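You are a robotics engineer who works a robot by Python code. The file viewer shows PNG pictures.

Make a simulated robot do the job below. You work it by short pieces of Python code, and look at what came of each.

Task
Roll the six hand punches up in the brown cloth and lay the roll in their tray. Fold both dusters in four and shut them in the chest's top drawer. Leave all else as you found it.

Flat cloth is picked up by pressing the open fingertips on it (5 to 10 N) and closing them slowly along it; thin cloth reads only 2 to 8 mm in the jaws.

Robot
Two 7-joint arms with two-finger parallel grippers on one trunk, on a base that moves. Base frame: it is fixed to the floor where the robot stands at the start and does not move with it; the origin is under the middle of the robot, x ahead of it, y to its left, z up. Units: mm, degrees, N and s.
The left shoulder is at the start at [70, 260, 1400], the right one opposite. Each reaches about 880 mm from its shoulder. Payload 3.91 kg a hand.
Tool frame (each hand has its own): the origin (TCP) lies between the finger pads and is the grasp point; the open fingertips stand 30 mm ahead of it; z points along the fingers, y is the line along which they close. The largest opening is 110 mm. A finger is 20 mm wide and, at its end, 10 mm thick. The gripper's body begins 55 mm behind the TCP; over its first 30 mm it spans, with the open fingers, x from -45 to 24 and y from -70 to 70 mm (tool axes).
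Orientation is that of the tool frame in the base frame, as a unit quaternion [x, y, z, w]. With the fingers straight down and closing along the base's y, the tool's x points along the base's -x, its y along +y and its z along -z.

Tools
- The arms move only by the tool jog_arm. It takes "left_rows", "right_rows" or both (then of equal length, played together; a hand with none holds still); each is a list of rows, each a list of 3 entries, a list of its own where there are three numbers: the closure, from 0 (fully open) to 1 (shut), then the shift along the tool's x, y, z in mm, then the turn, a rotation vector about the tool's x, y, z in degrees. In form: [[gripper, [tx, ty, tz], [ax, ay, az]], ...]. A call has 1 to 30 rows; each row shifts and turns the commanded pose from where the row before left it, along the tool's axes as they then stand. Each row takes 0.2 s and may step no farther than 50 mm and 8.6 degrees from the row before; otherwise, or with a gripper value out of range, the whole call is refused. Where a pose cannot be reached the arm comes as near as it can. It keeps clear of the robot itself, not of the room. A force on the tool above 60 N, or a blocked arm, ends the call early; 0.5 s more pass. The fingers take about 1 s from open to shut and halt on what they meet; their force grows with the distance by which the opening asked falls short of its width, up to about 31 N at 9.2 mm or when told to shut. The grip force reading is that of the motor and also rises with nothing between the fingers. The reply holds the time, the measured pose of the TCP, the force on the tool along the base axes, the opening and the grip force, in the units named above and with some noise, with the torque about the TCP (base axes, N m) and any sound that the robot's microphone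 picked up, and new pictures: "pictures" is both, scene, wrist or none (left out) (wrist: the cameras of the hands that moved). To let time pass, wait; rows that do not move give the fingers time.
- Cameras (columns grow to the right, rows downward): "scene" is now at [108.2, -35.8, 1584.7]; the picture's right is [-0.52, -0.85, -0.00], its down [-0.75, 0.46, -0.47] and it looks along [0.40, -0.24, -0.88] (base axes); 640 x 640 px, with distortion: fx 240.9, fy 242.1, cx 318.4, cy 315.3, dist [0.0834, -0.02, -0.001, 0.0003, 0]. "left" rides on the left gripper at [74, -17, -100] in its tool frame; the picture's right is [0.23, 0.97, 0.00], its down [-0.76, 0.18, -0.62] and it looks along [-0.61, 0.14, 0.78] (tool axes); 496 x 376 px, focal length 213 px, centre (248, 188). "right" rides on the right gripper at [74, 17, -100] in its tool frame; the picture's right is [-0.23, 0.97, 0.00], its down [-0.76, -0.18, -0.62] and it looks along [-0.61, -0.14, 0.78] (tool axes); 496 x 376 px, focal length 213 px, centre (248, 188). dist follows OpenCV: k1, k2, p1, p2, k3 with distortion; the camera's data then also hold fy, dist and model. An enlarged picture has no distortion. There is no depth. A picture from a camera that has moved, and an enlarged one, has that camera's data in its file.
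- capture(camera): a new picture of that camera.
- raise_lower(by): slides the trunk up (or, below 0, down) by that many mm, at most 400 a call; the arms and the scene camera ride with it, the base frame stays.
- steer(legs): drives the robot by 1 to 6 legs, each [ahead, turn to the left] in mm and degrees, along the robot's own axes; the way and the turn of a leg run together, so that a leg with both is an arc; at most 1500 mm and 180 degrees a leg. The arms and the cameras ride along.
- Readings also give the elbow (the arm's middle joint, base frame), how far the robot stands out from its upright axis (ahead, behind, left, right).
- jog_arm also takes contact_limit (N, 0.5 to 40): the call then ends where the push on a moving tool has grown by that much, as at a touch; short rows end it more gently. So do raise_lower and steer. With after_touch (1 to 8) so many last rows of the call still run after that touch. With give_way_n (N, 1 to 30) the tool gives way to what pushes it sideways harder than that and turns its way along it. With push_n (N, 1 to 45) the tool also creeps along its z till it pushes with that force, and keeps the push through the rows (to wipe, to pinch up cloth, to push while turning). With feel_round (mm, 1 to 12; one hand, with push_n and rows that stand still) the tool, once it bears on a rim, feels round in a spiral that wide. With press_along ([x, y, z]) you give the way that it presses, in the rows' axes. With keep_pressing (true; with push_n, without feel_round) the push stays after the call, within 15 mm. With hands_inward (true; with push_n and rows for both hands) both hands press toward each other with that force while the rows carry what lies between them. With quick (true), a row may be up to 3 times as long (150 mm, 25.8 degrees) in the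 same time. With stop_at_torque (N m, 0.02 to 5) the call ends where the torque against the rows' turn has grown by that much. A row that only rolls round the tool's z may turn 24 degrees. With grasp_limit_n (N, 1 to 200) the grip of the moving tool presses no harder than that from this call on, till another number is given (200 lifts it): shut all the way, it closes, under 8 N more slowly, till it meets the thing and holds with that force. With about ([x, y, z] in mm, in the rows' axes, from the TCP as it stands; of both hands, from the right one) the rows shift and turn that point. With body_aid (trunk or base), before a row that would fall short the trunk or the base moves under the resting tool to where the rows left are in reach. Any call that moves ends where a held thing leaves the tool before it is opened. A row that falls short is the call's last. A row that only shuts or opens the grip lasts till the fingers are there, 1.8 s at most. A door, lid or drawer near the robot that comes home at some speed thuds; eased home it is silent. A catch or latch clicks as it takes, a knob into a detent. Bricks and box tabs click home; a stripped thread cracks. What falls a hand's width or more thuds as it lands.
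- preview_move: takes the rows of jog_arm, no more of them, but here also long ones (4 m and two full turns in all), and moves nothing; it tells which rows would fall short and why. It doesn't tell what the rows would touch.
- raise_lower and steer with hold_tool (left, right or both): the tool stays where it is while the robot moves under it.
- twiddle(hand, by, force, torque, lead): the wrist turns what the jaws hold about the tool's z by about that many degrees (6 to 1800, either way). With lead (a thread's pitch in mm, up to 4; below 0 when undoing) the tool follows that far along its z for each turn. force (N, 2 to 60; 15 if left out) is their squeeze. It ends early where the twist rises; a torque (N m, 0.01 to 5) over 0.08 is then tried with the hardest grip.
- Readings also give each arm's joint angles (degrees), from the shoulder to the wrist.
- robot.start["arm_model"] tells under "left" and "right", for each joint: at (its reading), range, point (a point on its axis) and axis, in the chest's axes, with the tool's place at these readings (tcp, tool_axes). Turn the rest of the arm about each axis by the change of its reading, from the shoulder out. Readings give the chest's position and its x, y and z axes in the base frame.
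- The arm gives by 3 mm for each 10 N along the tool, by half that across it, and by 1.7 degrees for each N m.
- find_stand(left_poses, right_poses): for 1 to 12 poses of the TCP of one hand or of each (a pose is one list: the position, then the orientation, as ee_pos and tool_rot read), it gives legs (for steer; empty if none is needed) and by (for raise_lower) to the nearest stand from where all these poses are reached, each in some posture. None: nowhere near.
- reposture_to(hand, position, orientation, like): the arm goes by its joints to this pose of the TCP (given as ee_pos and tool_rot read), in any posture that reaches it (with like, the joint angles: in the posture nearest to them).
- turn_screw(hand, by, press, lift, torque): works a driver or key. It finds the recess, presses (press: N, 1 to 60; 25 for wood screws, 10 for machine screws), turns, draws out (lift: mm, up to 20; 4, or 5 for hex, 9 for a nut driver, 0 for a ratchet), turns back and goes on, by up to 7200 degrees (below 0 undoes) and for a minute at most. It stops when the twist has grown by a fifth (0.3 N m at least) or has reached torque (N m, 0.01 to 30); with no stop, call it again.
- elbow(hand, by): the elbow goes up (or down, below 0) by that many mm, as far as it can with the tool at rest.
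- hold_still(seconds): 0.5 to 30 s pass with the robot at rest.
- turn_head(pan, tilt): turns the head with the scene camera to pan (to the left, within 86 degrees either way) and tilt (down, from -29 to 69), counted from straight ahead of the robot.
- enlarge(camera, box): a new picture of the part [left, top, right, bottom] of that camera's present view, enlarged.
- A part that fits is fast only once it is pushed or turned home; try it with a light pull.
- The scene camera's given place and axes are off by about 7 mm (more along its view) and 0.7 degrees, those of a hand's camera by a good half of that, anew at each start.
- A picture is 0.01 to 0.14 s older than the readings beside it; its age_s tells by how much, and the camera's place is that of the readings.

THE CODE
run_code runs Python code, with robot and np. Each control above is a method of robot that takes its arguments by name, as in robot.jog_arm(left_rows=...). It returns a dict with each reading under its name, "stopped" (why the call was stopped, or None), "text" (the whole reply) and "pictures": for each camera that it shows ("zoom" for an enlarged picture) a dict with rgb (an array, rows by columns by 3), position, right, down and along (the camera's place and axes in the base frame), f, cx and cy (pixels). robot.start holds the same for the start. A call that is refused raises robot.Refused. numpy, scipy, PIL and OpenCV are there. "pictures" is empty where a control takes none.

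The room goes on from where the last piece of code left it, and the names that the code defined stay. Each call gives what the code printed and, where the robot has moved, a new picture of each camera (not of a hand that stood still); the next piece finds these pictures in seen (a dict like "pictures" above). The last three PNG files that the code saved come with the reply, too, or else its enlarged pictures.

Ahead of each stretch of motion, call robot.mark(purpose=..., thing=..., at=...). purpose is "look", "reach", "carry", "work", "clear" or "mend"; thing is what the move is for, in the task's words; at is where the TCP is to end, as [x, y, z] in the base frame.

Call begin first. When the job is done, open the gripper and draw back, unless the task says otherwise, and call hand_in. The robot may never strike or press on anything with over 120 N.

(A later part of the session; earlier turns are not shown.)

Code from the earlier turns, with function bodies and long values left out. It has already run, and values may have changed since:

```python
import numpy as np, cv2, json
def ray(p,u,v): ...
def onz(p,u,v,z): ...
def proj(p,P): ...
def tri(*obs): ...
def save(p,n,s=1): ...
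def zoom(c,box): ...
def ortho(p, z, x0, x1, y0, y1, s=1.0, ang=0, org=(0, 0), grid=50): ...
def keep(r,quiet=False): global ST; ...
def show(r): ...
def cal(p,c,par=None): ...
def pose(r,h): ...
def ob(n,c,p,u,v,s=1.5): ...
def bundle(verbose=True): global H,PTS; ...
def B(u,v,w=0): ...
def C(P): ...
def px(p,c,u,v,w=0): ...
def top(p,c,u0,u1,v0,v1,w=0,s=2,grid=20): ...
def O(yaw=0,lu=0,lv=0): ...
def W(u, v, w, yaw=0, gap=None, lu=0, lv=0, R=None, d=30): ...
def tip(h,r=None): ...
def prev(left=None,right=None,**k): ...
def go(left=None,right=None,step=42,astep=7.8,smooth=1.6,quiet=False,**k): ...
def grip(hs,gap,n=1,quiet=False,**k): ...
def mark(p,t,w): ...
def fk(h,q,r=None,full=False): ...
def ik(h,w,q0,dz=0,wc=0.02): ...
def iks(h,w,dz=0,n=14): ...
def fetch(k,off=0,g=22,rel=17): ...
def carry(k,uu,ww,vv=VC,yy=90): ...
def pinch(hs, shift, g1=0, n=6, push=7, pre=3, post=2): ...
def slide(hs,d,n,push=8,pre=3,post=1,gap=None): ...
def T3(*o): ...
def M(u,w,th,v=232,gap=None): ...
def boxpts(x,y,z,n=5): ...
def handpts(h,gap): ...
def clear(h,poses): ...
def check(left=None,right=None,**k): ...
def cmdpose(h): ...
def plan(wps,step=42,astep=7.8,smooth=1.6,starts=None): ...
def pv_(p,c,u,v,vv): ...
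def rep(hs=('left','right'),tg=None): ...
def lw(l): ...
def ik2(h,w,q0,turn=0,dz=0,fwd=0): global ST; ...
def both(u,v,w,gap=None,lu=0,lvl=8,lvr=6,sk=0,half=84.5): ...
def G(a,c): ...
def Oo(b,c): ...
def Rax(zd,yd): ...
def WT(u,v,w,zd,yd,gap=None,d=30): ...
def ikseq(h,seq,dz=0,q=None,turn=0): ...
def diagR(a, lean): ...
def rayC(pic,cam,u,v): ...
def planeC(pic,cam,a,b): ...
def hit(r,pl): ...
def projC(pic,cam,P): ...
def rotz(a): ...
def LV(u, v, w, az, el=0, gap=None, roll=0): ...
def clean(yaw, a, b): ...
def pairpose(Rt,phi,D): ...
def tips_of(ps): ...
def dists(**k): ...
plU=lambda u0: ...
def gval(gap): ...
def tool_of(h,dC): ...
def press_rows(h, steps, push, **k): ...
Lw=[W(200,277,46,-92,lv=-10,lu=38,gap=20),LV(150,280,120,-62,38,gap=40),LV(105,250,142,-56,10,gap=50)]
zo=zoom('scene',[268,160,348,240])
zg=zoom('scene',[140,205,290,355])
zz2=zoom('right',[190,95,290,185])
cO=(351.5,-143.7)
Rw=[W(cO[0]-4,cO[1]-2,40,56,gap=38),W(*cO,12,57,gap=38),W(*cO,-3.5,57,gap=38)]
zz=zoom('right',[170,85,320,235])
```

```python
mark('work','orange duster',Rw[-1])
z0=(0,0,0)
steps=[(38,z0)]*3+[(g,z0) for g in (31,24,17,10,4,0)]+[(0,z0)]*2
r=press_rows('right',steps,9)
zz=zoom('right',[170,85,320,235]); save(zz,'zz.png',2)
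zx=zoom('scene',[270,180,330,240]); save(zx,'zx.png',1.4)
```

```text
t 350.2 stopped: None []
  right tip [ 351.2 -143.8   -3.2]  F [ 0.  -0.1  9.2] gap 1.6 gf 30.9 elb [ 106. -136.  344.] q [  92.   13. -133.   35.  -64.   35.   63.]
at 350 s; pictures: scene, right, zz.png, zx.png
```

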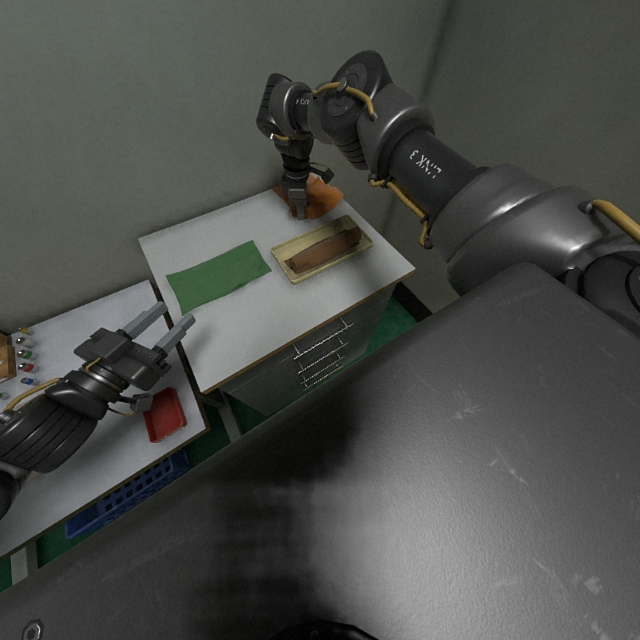

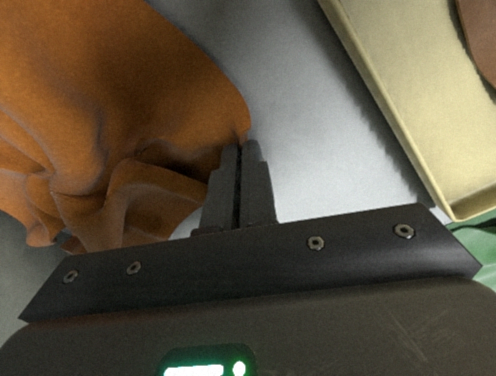

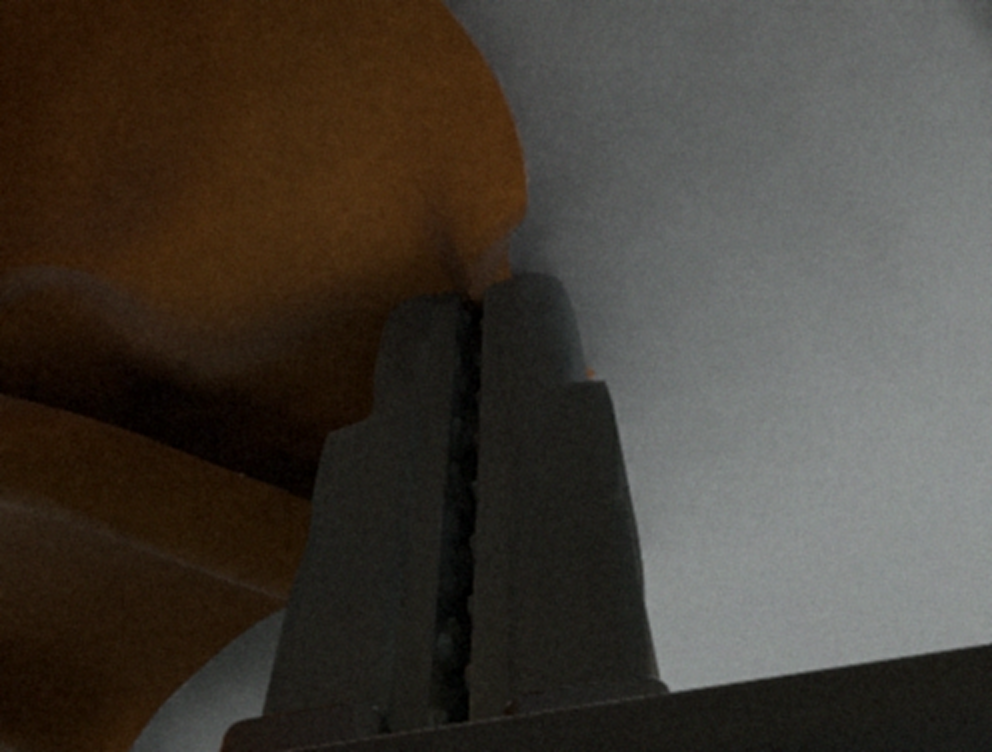

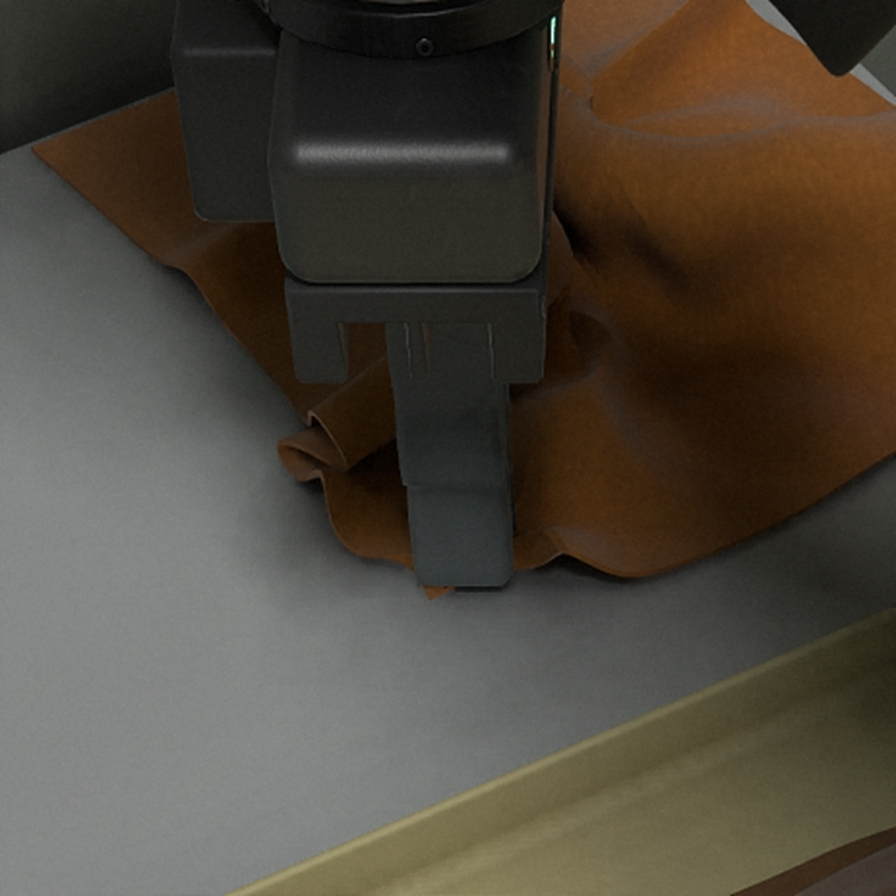

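```python
Rw=[W(351,-144,20,57),W(345,-146,90,57,lu=5)]
mark('carry','orange duster',W(160,85,335,-12))
go(right=Rw,step=25)
zz=zoom('right',[170,85,320,235]); save(zz,'zz.png',2)
zx=zoom('scene',[265,150,355,240]); save(zx,'zx.png',1.4)
```

```text
t 351.8 stopped: None []
  right tip [ 345.4 -147.2   88.4]  err [ 0.7 -1.4 -1.6] F [-0.3 -0.5 -0.2] gap 1.6 gf 30.7 elb [  85. -191.  417.] q [ 104.   22. -123.   54.  -71.   24.   66.]
at 352 s; pictures: scene, right, zz.png, zx.png
```

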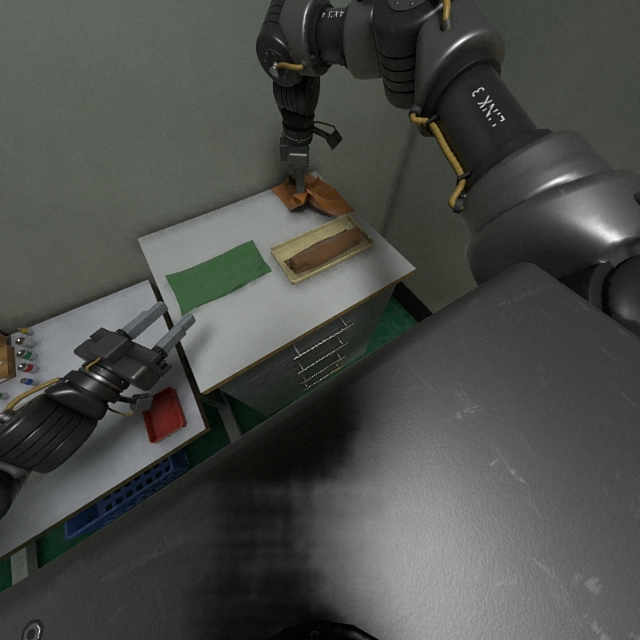

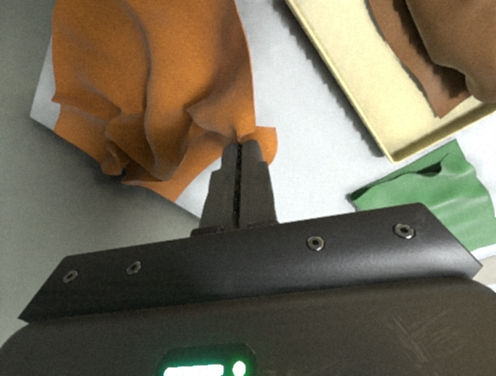

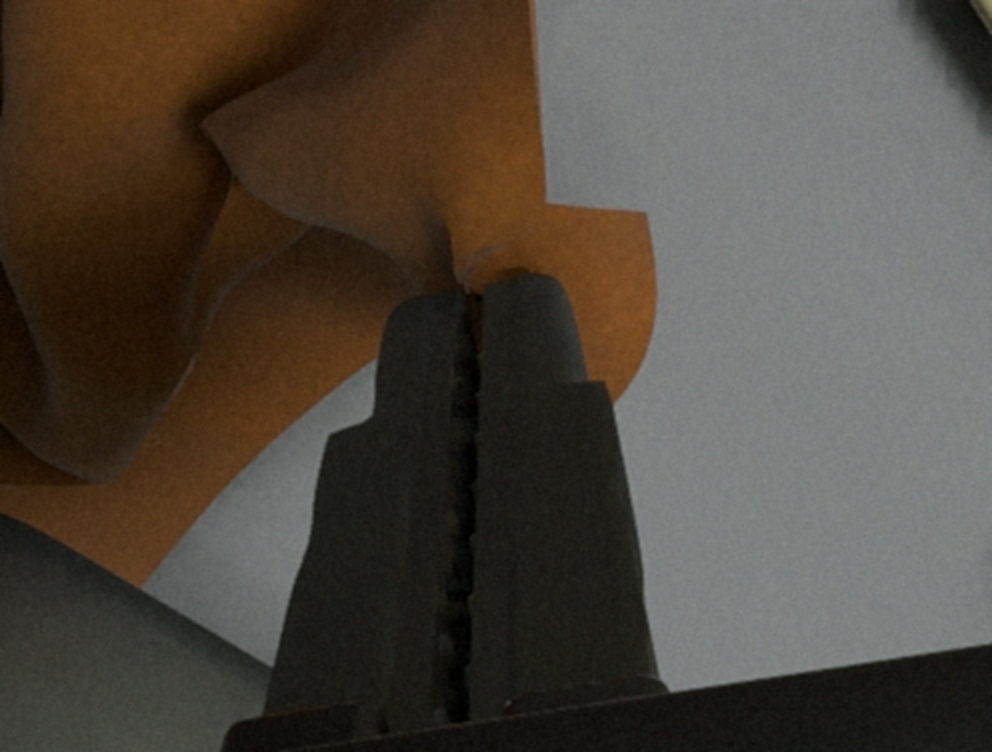

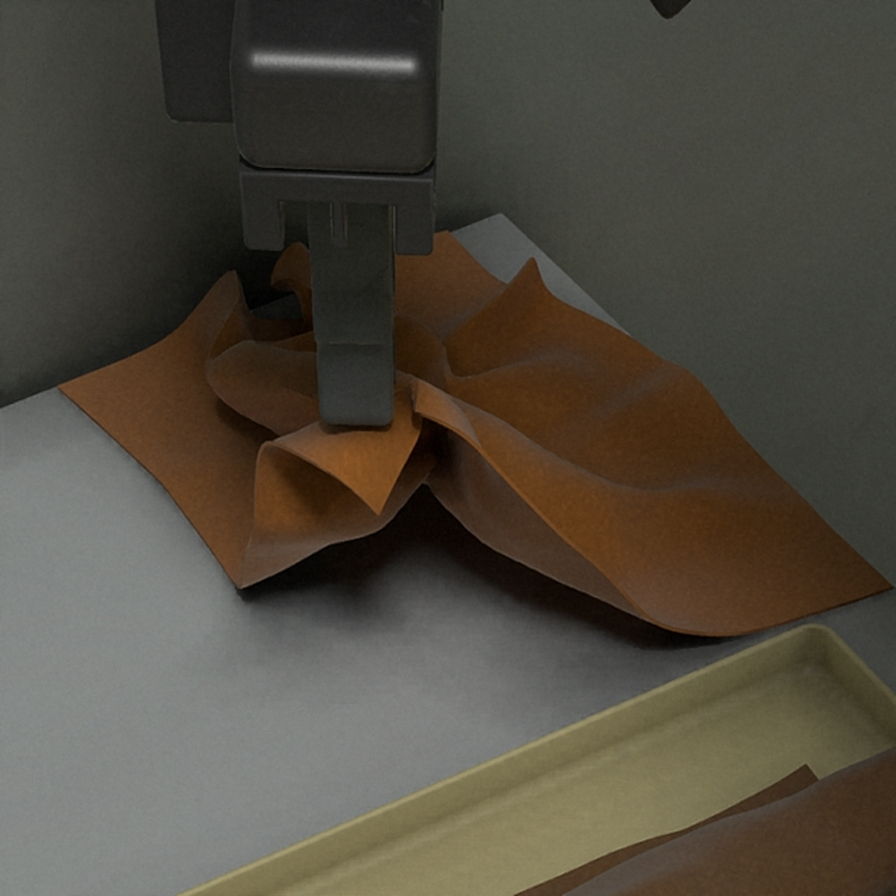

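```python
Rw=[W(335,-150,210,57,lu=10),W(305,-120,345,50,lu=16,lv=5),W(255,-20,392,30,lu=12,lv=8),W(185,70,375,0,lu=0,lv=0),W(160,82,350,-12,lu=-7,lv=-2)]
check(right=Rw,step=30,astep=5)
```

```text
right near: {}
25 rows: every row is in reach
at 352 s; pictures: scene
```

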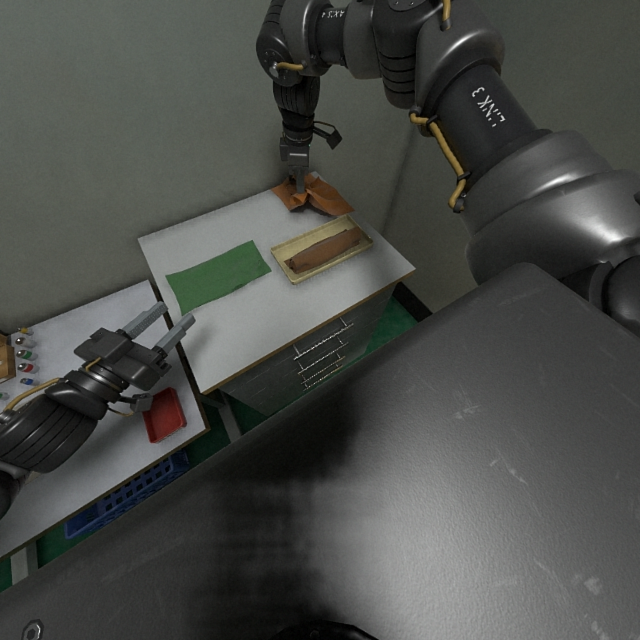

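```python
go(right=[Rw[0],W(305,-120,350,50,lu=16,lv=5),W(290,-95,385,45,lu=16,lv=6)],step=28,astep=5)
zx=zoom('scene',[215,60,385,260]); save(zx,'zx.png',1.4)
zy=zoom('left',[110,0,310,150]); save(zy,'zy.png',2)
```

```text
t 355.1 stopped: None []
  right tip [289.  -94.8 384.4]  err [-1.1  0.1 -0.6] F [-0.4 -1.1 -0.7] gap 1.6 gf 31.4 elb [ -24. -205.  605.] q [ 139.   24. -126.   73.  -74.   39.   90.]
at 356 s; pictures: scene, right, zx.png, zy.png
```

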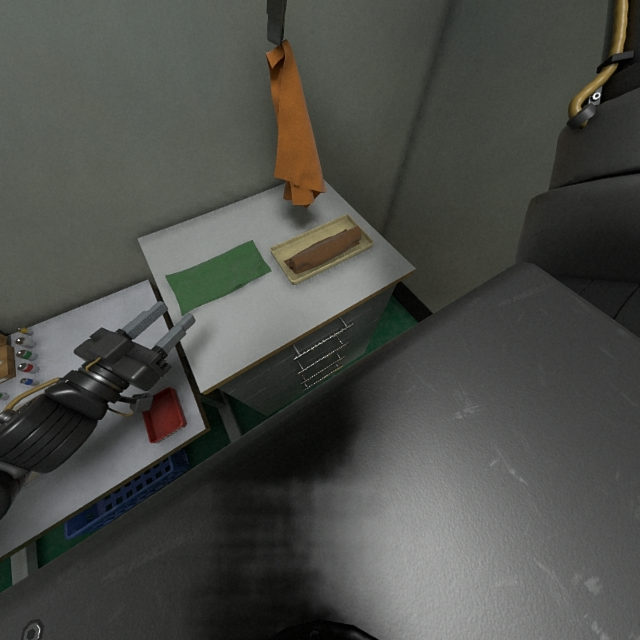

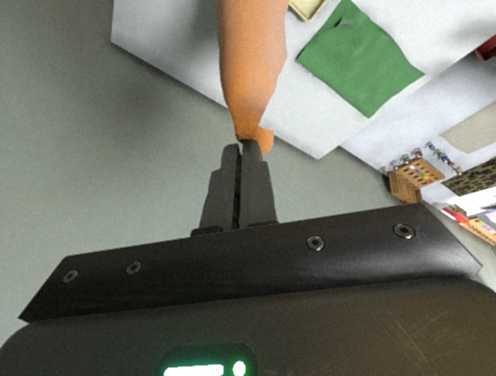

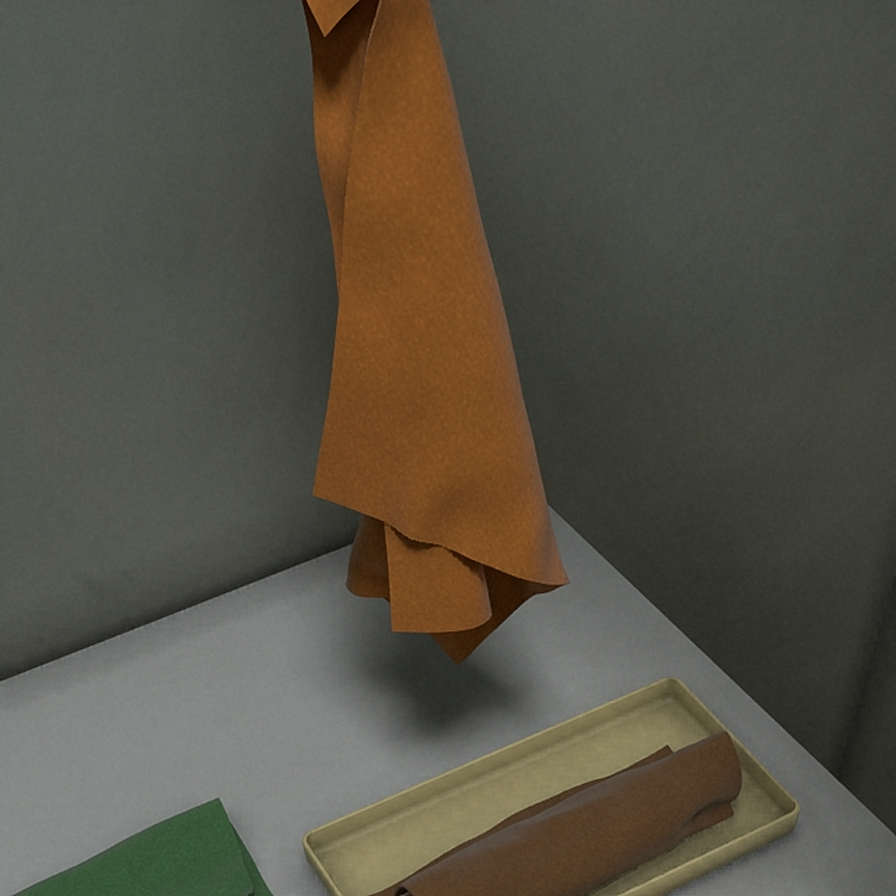

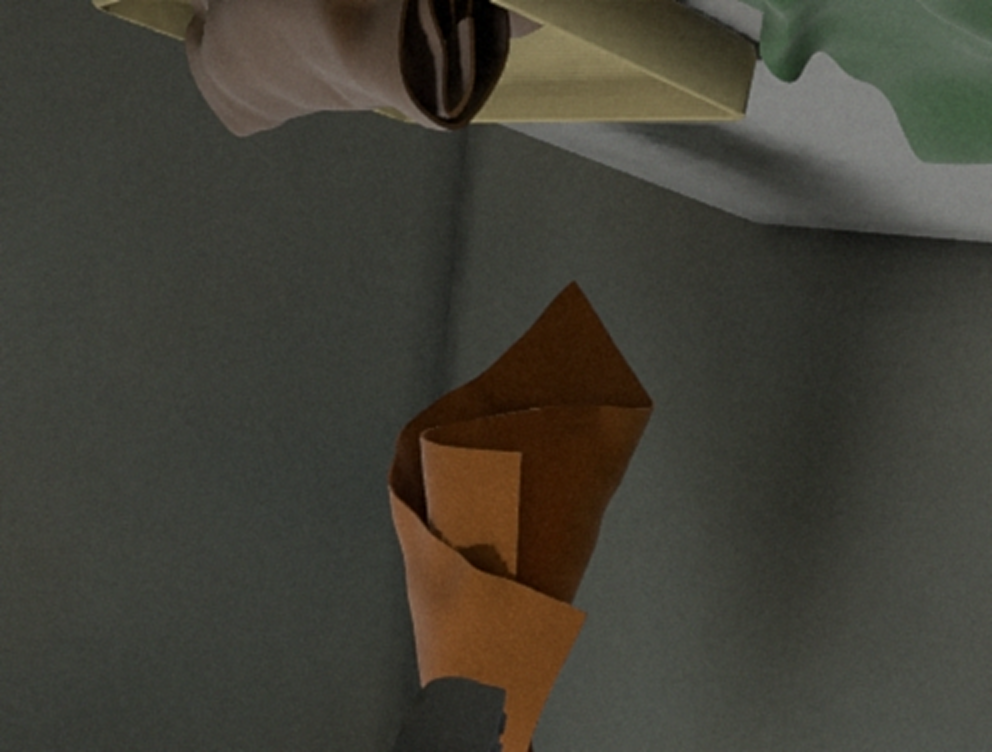

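```python
tR=tip('right')
for n,a,b in [('outer',(313,495),(585,615)),('inner',(392,631),(521,453)),('bottom',(460,664),(574,282)),('SE fold',(569,582),(392,485)),('N fold',(347,590),(652,405)),('inner fold',(490,618),(424,435))]:
    P=T3(('scene',zx,a[0]/1.4,a[1]/1.4),('left',zy,b[0]/2,b[1]/2)); print(n,P,'rel',(P[0]-tR).round(),np.linalg.norm(P[0]-tR).round())
zt=zoom('scene',[245,15,325,115]); save(zt,'zt.png',1.2)
```

```text
outer (array([283.3, -47.9, 199.4]), [2.6, 2.6]) rel [  -6.   47. -185.] 191.0
inner (array([250.3, -64.2, 140.1]), [3.3, 3.3]) rel [ -39.   31. -244.] 249.0
bottom (array([ 292.1, -120.5,   71.1]), [0.5, 0.5]) rel [   3.  -26. -313.] 314.0
SE fold (array([ 219.7, -141. ,  164.4]), [7.6, 7.6]) rel [ -69.  -46. -220.] 235.0
N fold (array([320.1, -74.7, 114.5]), [6.5, 6.5]) rel [  31.   20. -270.] 272.0
inner fold (array([ 227.2, -107.9,  144.1]), [2.9, 2.9]) rel [ -62.  -13. -240.] 248.0
at 360 s; pictures: zt.png
```

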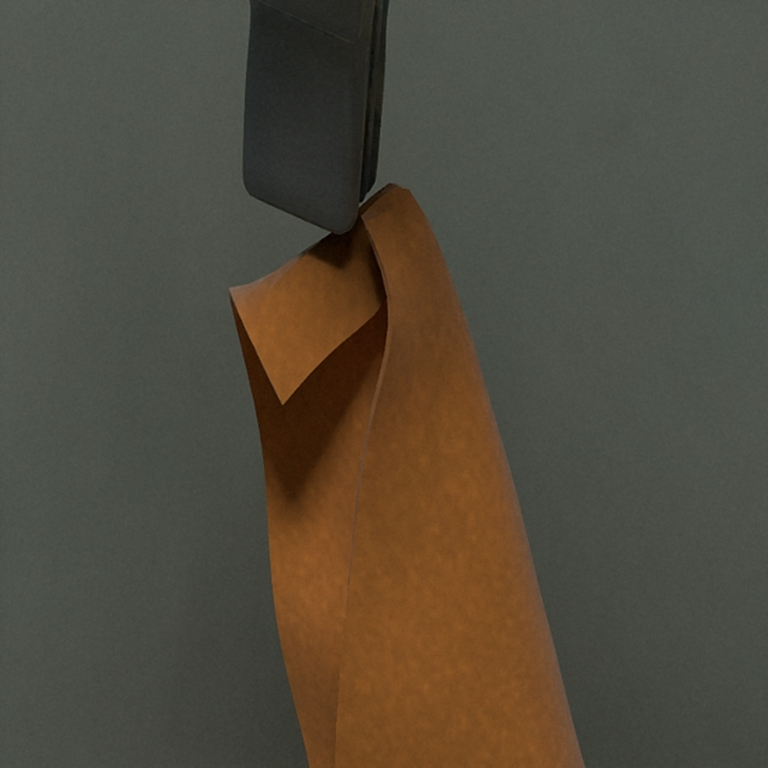

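```python
pl=planeC(zy,'left',(585/2,615/2),(470/2,562/2))
for p in [(313,495),(350,508),(390,525),(440,545),(490,567)]:
    P=hit(rayC(zx,'scene',p[0]/1.4,p[1]/1.4),pl); print('hem',p,P.round(),projC(zy,'left',P)*2)
pl=planeC(zy,'left',(585/2,615/2),(532/2,750/2))
for p in [(313,495),(325,410),(339,300)]:
    P=hit(rayC(zx,'scene',p[0]/1.4,p[1]/1.4),pl); print('edge',p,P.round(),projC(zy,'left',P)*2)
ql=np.array(ST['left_joint angles'])
for (u,v,w) in [(283,-45,200),(240,30,200),(200,80,190),(180,110,180)]:
    for az in (-90,-110,-125):
        print((u,v,w),az,[np.round(x,0) for x in ik('left',LV(u,v,w,az,8),ql)])
```

```text
hem (313, 495) [287. -47. 199.] [[597.  620.5]]
hem (350, 508) [274. -59. 196.] [[559.3 603.1]]
hem (390, 525) [258. -71. 192.] [[516.5 583.4]]
hem (440, 545) [239. -87. 187.] [[462.8 558.7]]
hem (490, 567) [ 219. -102.  182.] [[406.8 532.9]]
edge (313, 495) [274. -42. 208.] [[574.5 641.6]]
edge (325, 410) [276. -55. 241.] [[550.6 702.6]]
edge (339, 300) [276. -70. 280.] [[524.8 768.5]]
(283, -45, 200) -90 [array([ 75.,   1., -77.,  60., -23.,  26.,  64.]), np.float64(0.0), np.float64(24.0)]
(283, -45, 200) -110 [array([  80.,  -19., -101.,   11.,   -0.,   77.,   81.]), np.float64(3.0), np.float64(4.0)]
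(283, -45, 200) -125 [array([  81.,  -20., -103.,   10.,   -0.,   83.,   80.]), np.float64(40.0), np.float64(3.0)]
(240, 30, 200) -90 [array([ 69.,  15., -70.,  83., -28.,  18.,  63.]), np.float64(0.0), np.float64(38.0)]
(240, 30, 200) -110 [array([ 79.,   6., -83.,  57., -32.,  53.,  56.]), np.float64(0.0), np.float64(29.0)]
(240, 30, 200) -125 [array([  83.,   -8., -103.,   28.,   -1.,   87.,   77.]), np.float64(0.0), np.float64(15.0)]
(200, 80, 190) -90 [array([ 64.,  24., -69.,  96., -28.,  14.,  65.]), np.float64(0.0), np.float64(47.0)]
(200, 80, 190) -110 [array([ 74.,  17., -77.,  75., -35.,  45.,  56.]), np.float64(0.0), np.float64(40.0)]
(200, 80, 190) -125 [array([ 83.,   7., -94.,  55., -31.,  72.,  52.]), np.float64(0.0), np.float64(30.0)]
(180, 110, 180) -90 [array([ 60.,  28., -66., 102., -29.,  13.,  64.]), np.float64(0.0), np.float64(42.0)]
(180, 110, 180) -110 [array([ 71.,  22., -75.,  82., -36.,  43.,  55.]), np.float64(0.0), np.float64(45.0)]
(180, 110, 180) -125 [array([ 81.,  13., -90.,  64., -38.,  68.,  47.]), np.float64(0.0), np.float64(36.0)]
at 360 s; pictures: none, as the robot has not moved
```

```python
Rw=[W(240,0,384,50,lu=16,lv=6),W(182,88,372,55,lu=16,lv=6)]
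Lw=[LV(165,275,180,-92,10,gap=44),LV(212,200,192,-122,8,gap=40)]
check(left=Lw,right=Rw,step=17,astep=5)
```

```text
left near: {}
  right near: {}
16 rows: every row is in reach
at 361 s; pictures: scene
```

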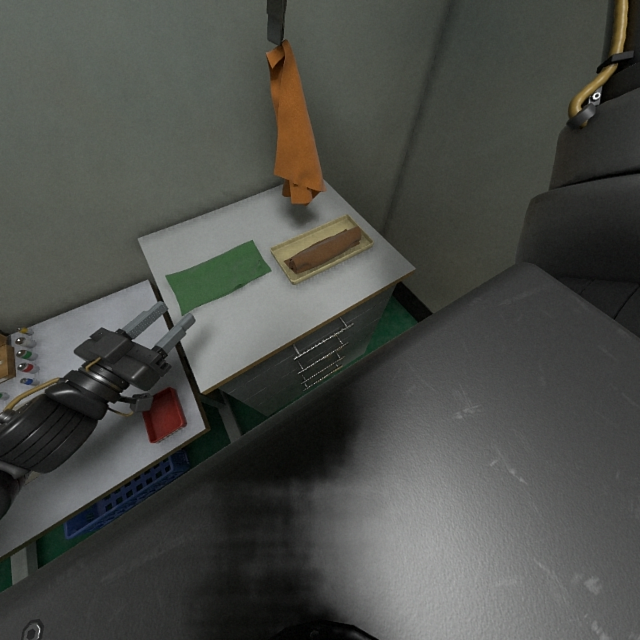

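```python
mark('reach','orange duster',Lw[-1])
go(left=Lw,right=Rw,step=17,astep=5)
zx=zoom('scene',[120,100,310,290]); save(zx,'zx.png',1.4)
zy=zoom('left',[110,20,390,300]); save(zy,'zy.png',2)
zz=zoom('right',[170,0,350,180]); save(zz,'zz.png',2)
```

```text
t 364.4 stopped: None []
  left tip [211.1 200.5 192.6]  err [-1.   0.5  0.5] F [-0.3  0.4  0. ] gap 41.7 gf 0.0 elb [ 94. 571. 313.] q [  86.   24. -102.   68.  -12.   75.   65.]
  right tip [181.2  88.7 371. ]  err [-0.8  0.7 -1. ] F [-0.6 -1.1 -0.5] gap 1.6 gf 30.8 elb [ -31. -152.  631.] q [ 142.   16. -108.   99.  -71.   33.  119.]
at 366 s; pictures: scene, right, left, zx.png, zy.png, zz.png
```

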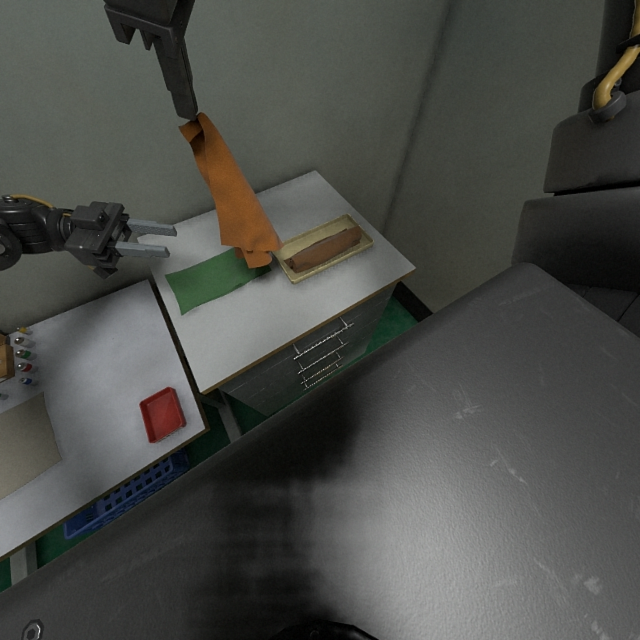

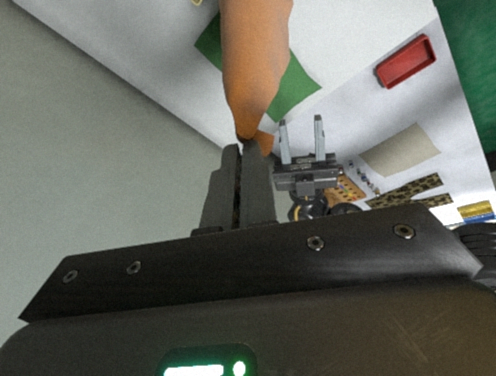

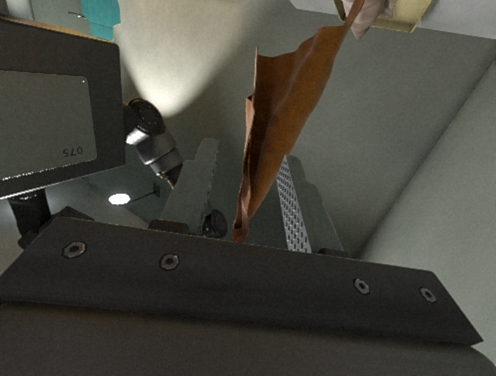

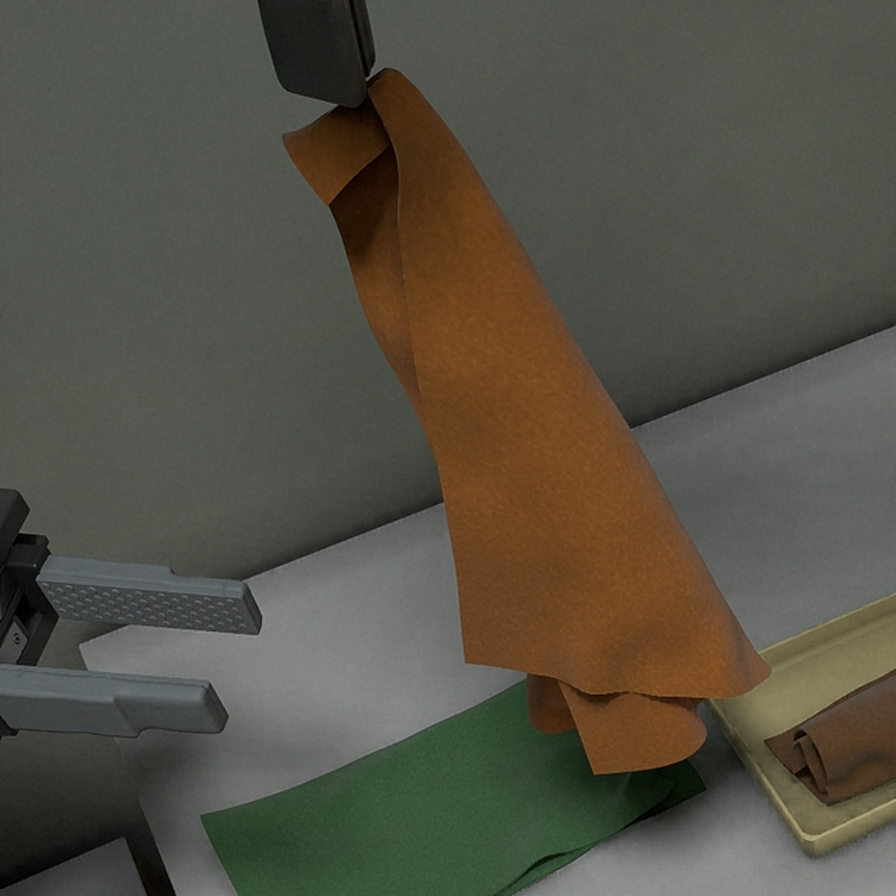

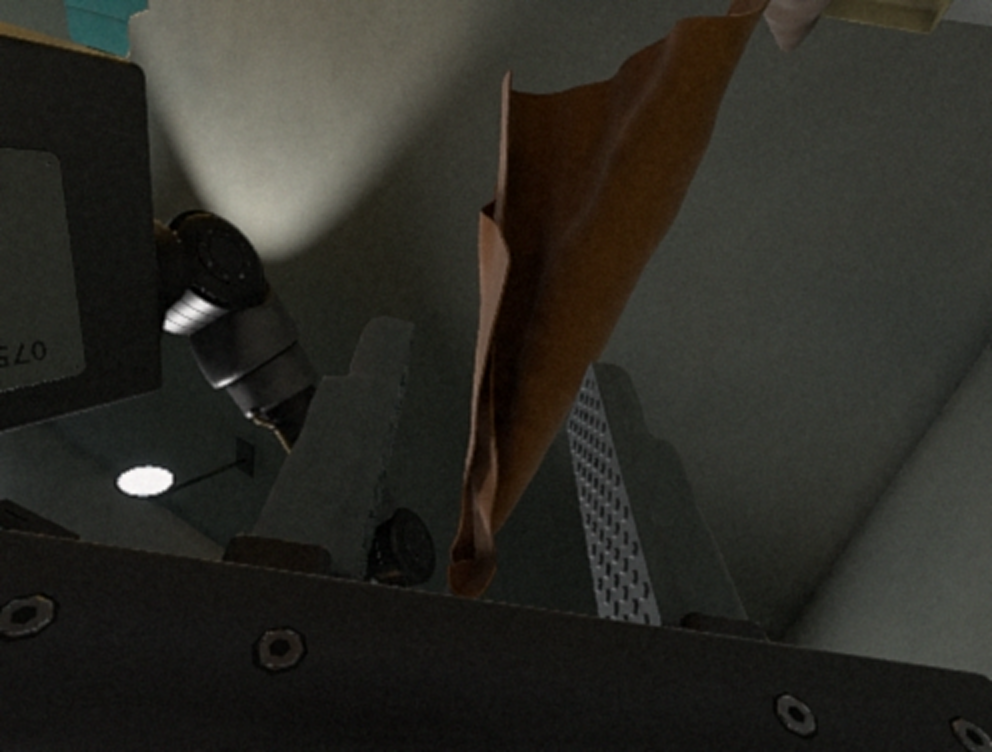

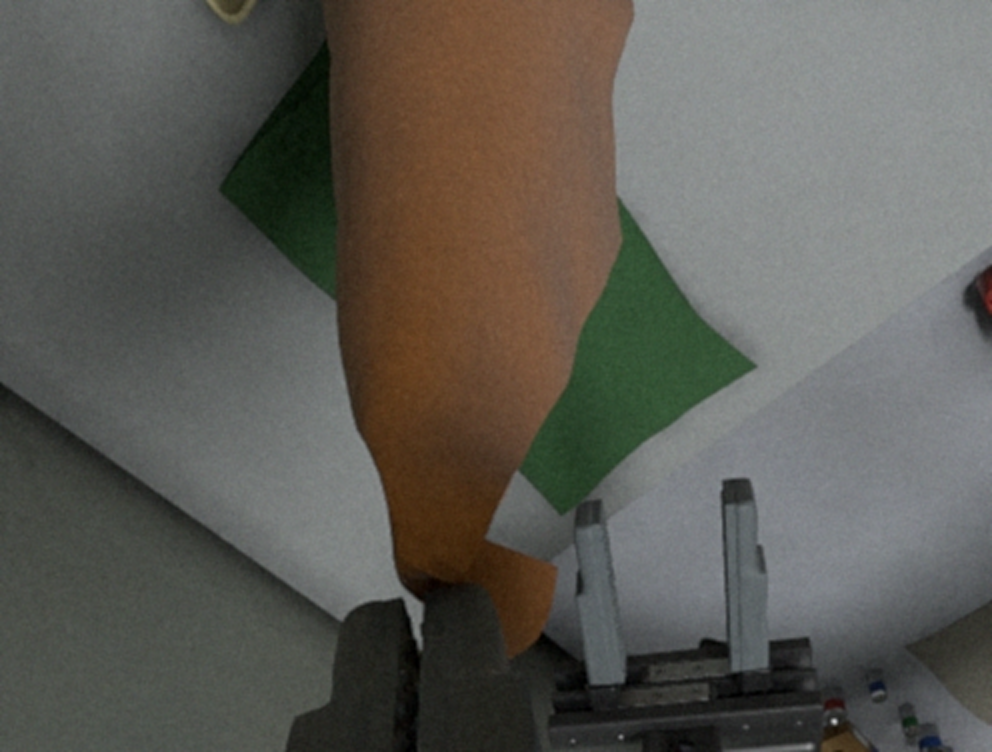

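```python
r0=rayC(zx,'scene',465/1.4,663/1.4)
for s_ in range(470,580,15):
    P=r0[0]+r0[1]*s_; print(P.round(),(projC(zy,'left',P)*2).round(),(projC(zz,'right',P)*2).round())
print(T3(('scene',zx,465/1.4,663/1.4),('left',zy,508/2,262/2)))
print('inner',T3(('scene',zx,594/1.4,774/1.4),('left',zy,508/2,72/2)))
zy2=zoom('left',[215,60,305,180]); save(zy2,'zy2.png',2)
```

```text
[129. 129. 220.] [[399. 320.]] [[766. 192.]]
[140. 128. 210.] [[425. 306.]] [[722. 208.]]
[152. 127. 200.] [[453. 291.]] [[682. 223.]]
[163. 127. 191.] [[483. 275.]] [[646. 236.]]
[174. 126. 181.] [[516. 258.]] [[614. 248.]]
[185. 125. 171.] [[551. 239.]] [[584. 259.]]
[197. 124. 161.] [[589. 219.]] [[557. 269.]]
[208. 124. 151.] [[630. 198.]] [[532. 278.]]
(array([171.5, 126.1, 183. ]), [0.0, 0.0])
inner (array([142.1, 100. , 124.8]), [1.9, 1.9])
at 368 s; pictures: zy2.png
```

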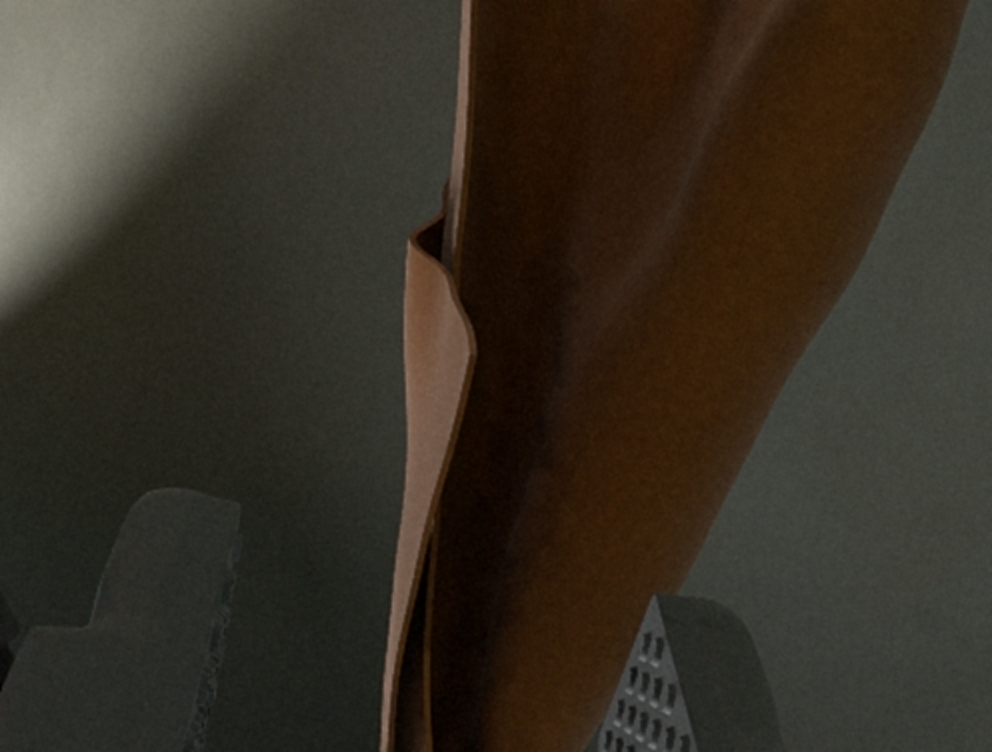

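```python
Lw=[LV(184,143,195,-126,8,gap=30),LV(158.6,108.2,189.5,-126,8,gap=30)]
mark('reach','orange duster',Lw[-1])
go(left=Lw,step=20,astep=5)
zx=zoom('scene',[190,205,280,295]); save(zx,'zx.png',1.4)
zy=zoom('left',[180,80,330,230]); save(zy,'zy.png',2)
```

```text
t 369.4 stopped: None []
  left tip [159.  107.7 189.2]  err [ 0.2 -0.4 -0.4] F [-0.4  0.2  0.1] gap 29.6 gf 0.0 elb [106. 523. 302.] q [ 84.  16. -99.  74. -13.  65.  66.]
at 369 s; pictures: scene, left, zx.png, zy.png
```

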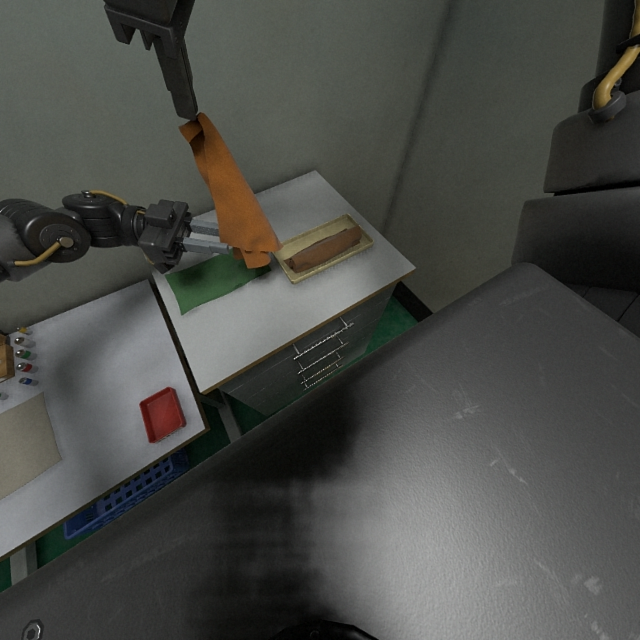

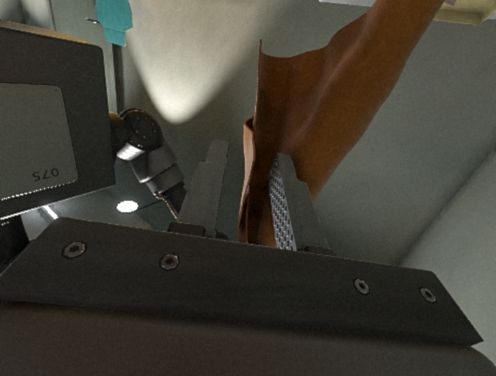

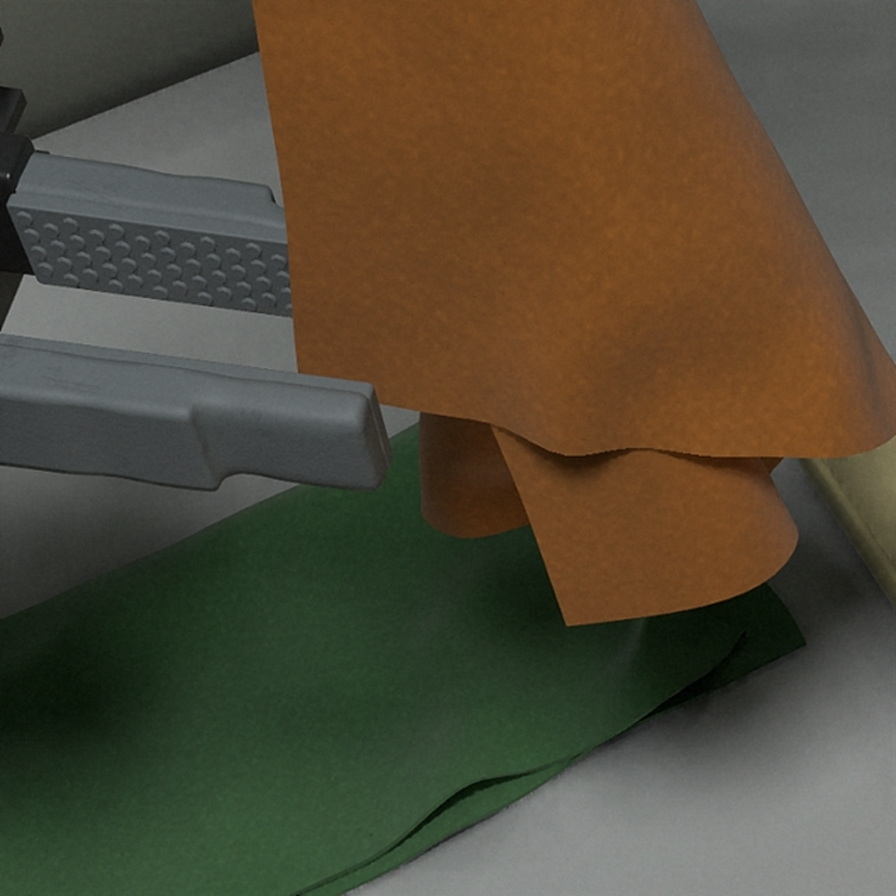

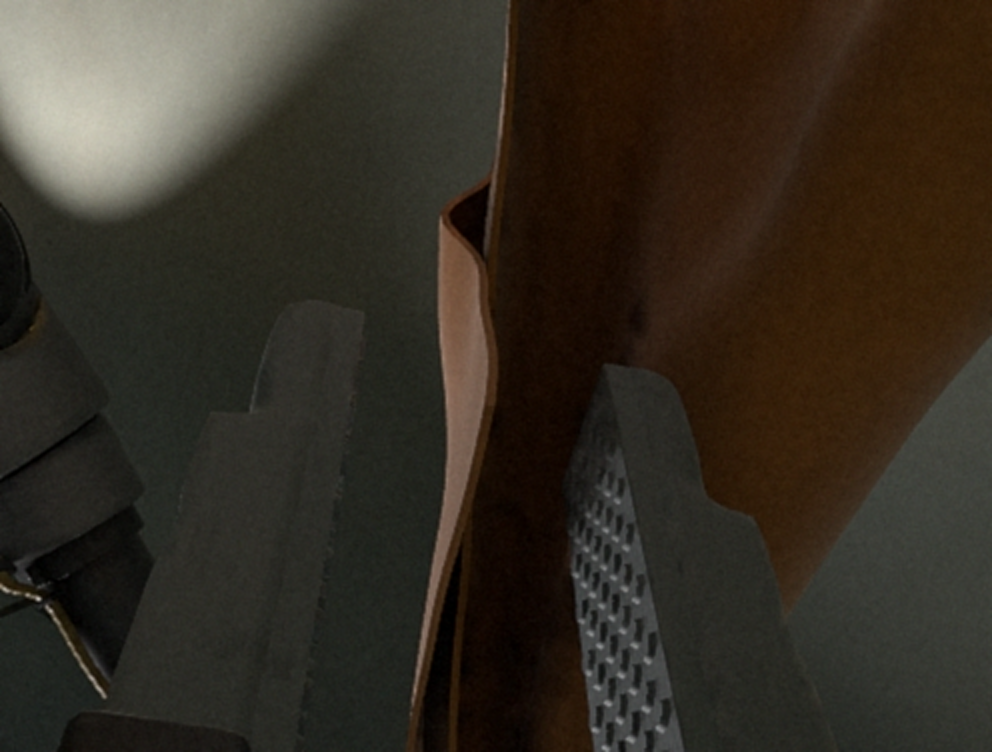

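```python
grip(['left'],0)
zx=zoom('scene',[160,100,290,290]); save(zx,'zx.png',1.4)
zy=zoom('left',[180,80,330,230]); save(zy,'zy.png',2)
print(np.linalg.norm(tip('left')-tip('right')))
```

```text
t 370.6 stopped: None []
  left tip [159.1 108.1 188.9]  F [-0.4  0.   0.1] gap 2.0 gf 31.4 elb [106. 522. 303.] q [ 84.  16. -99.  74. -13.  66.  66.]
184.42202370843526
at 371 s; pictures: scene, left, zx.png, zy.png
```

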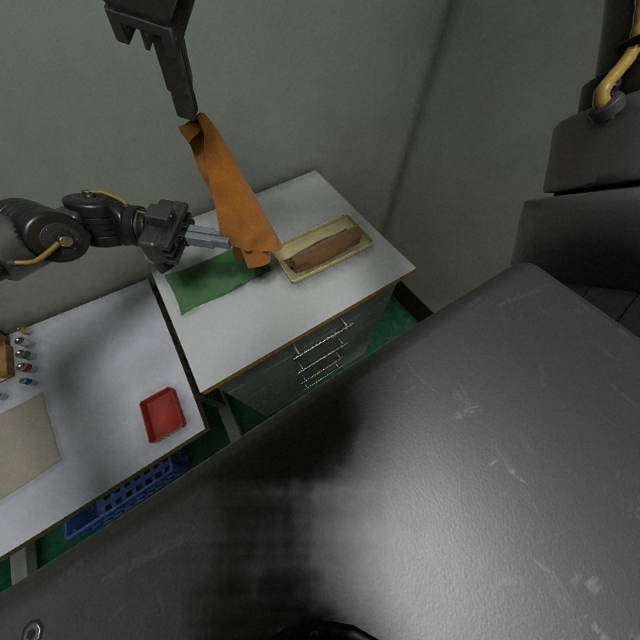

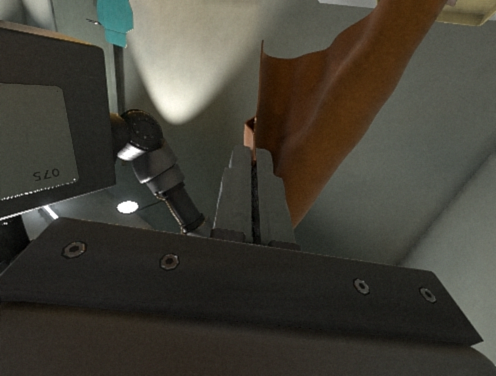

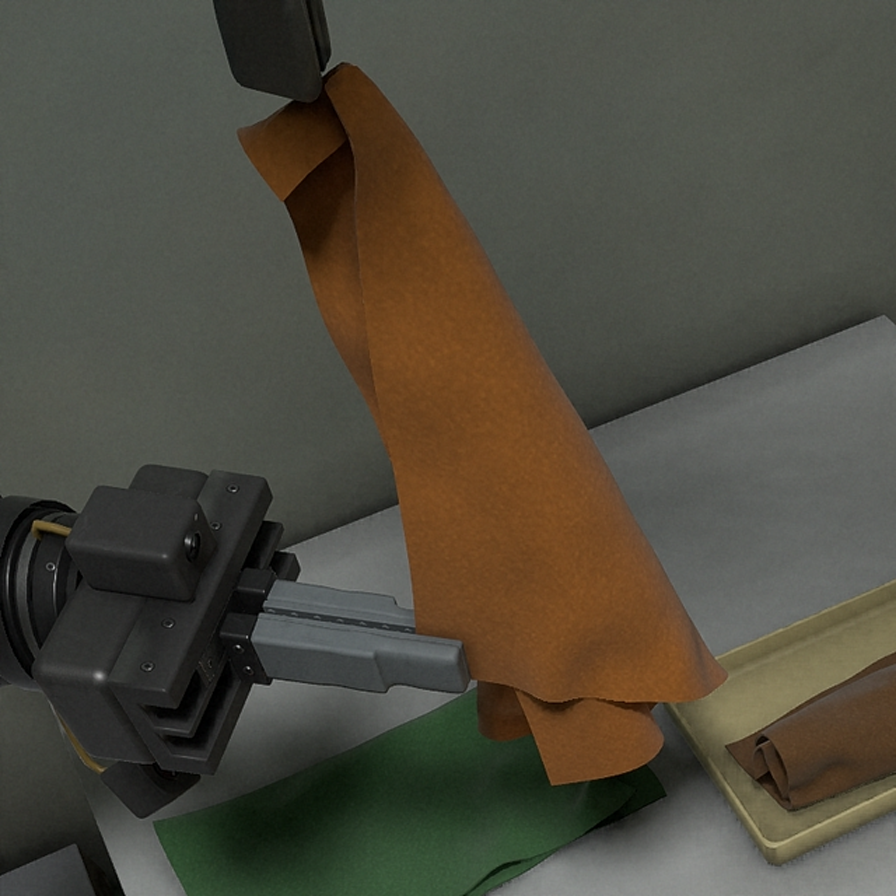

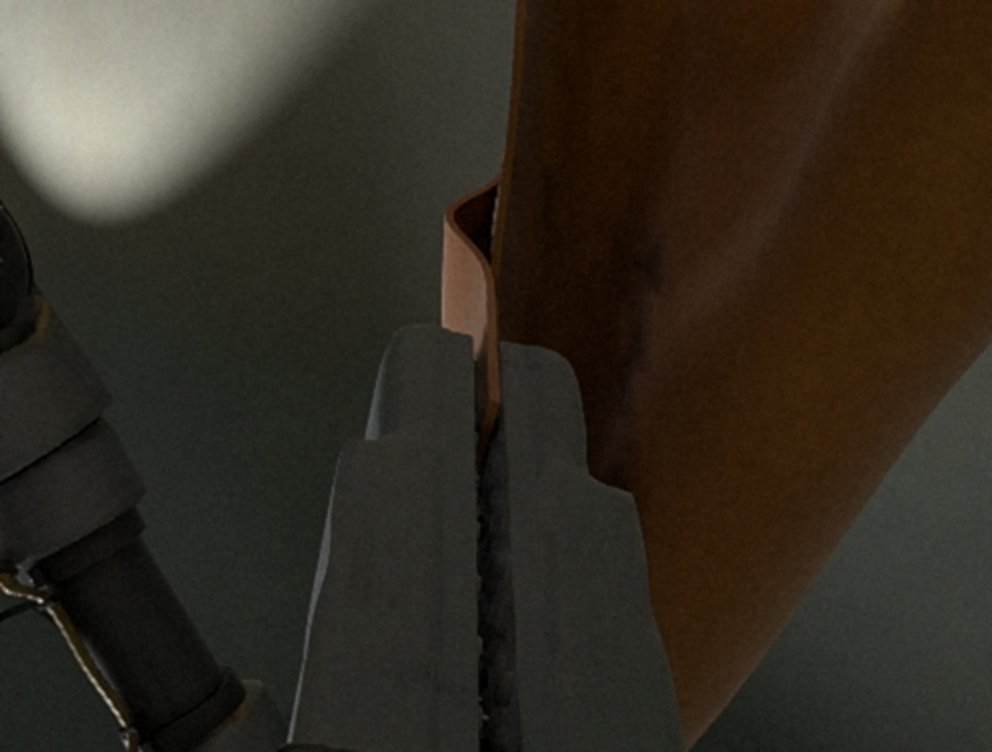

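```python
Ls=[];Rs=[]
for Rt,phi,du,az,el,yaw,lu,lv in [((183,84,368),28,-16,-112,25,40,12,6),((186,80,352),52,-8,-98,45,22,6,6),((190,77,322),73,-2,-91,64,8,2,6),((195,76,290),89,0,-90,80,0,0,6)]:
    Rs.append(W(*Rt,yaw,lu=lu,lv=lv))
    Lt=pairpose(Rt,phi,178); Lt[0]+=du
    Ls.append(LV(*Lt,az,el)); print(Lt.round())
check(left=Ls,right=Rs,astep=5.5)
print(dists(left=Ls,right=Rs,astep=5.5)[0])
```

```text
[167. 168. 211.]
[178. 220. 242.]
[188. 247. 270.]
[195. 254. 287.]
  left near: {}
  right near: {}
17 rows: every row is in reach
[183. 180. 178. 178. 177. 176. 174. 175. 176. 176. 175. 175. 177. 177. 176. 177. 178.]
at 371 s; pictures: scene
```

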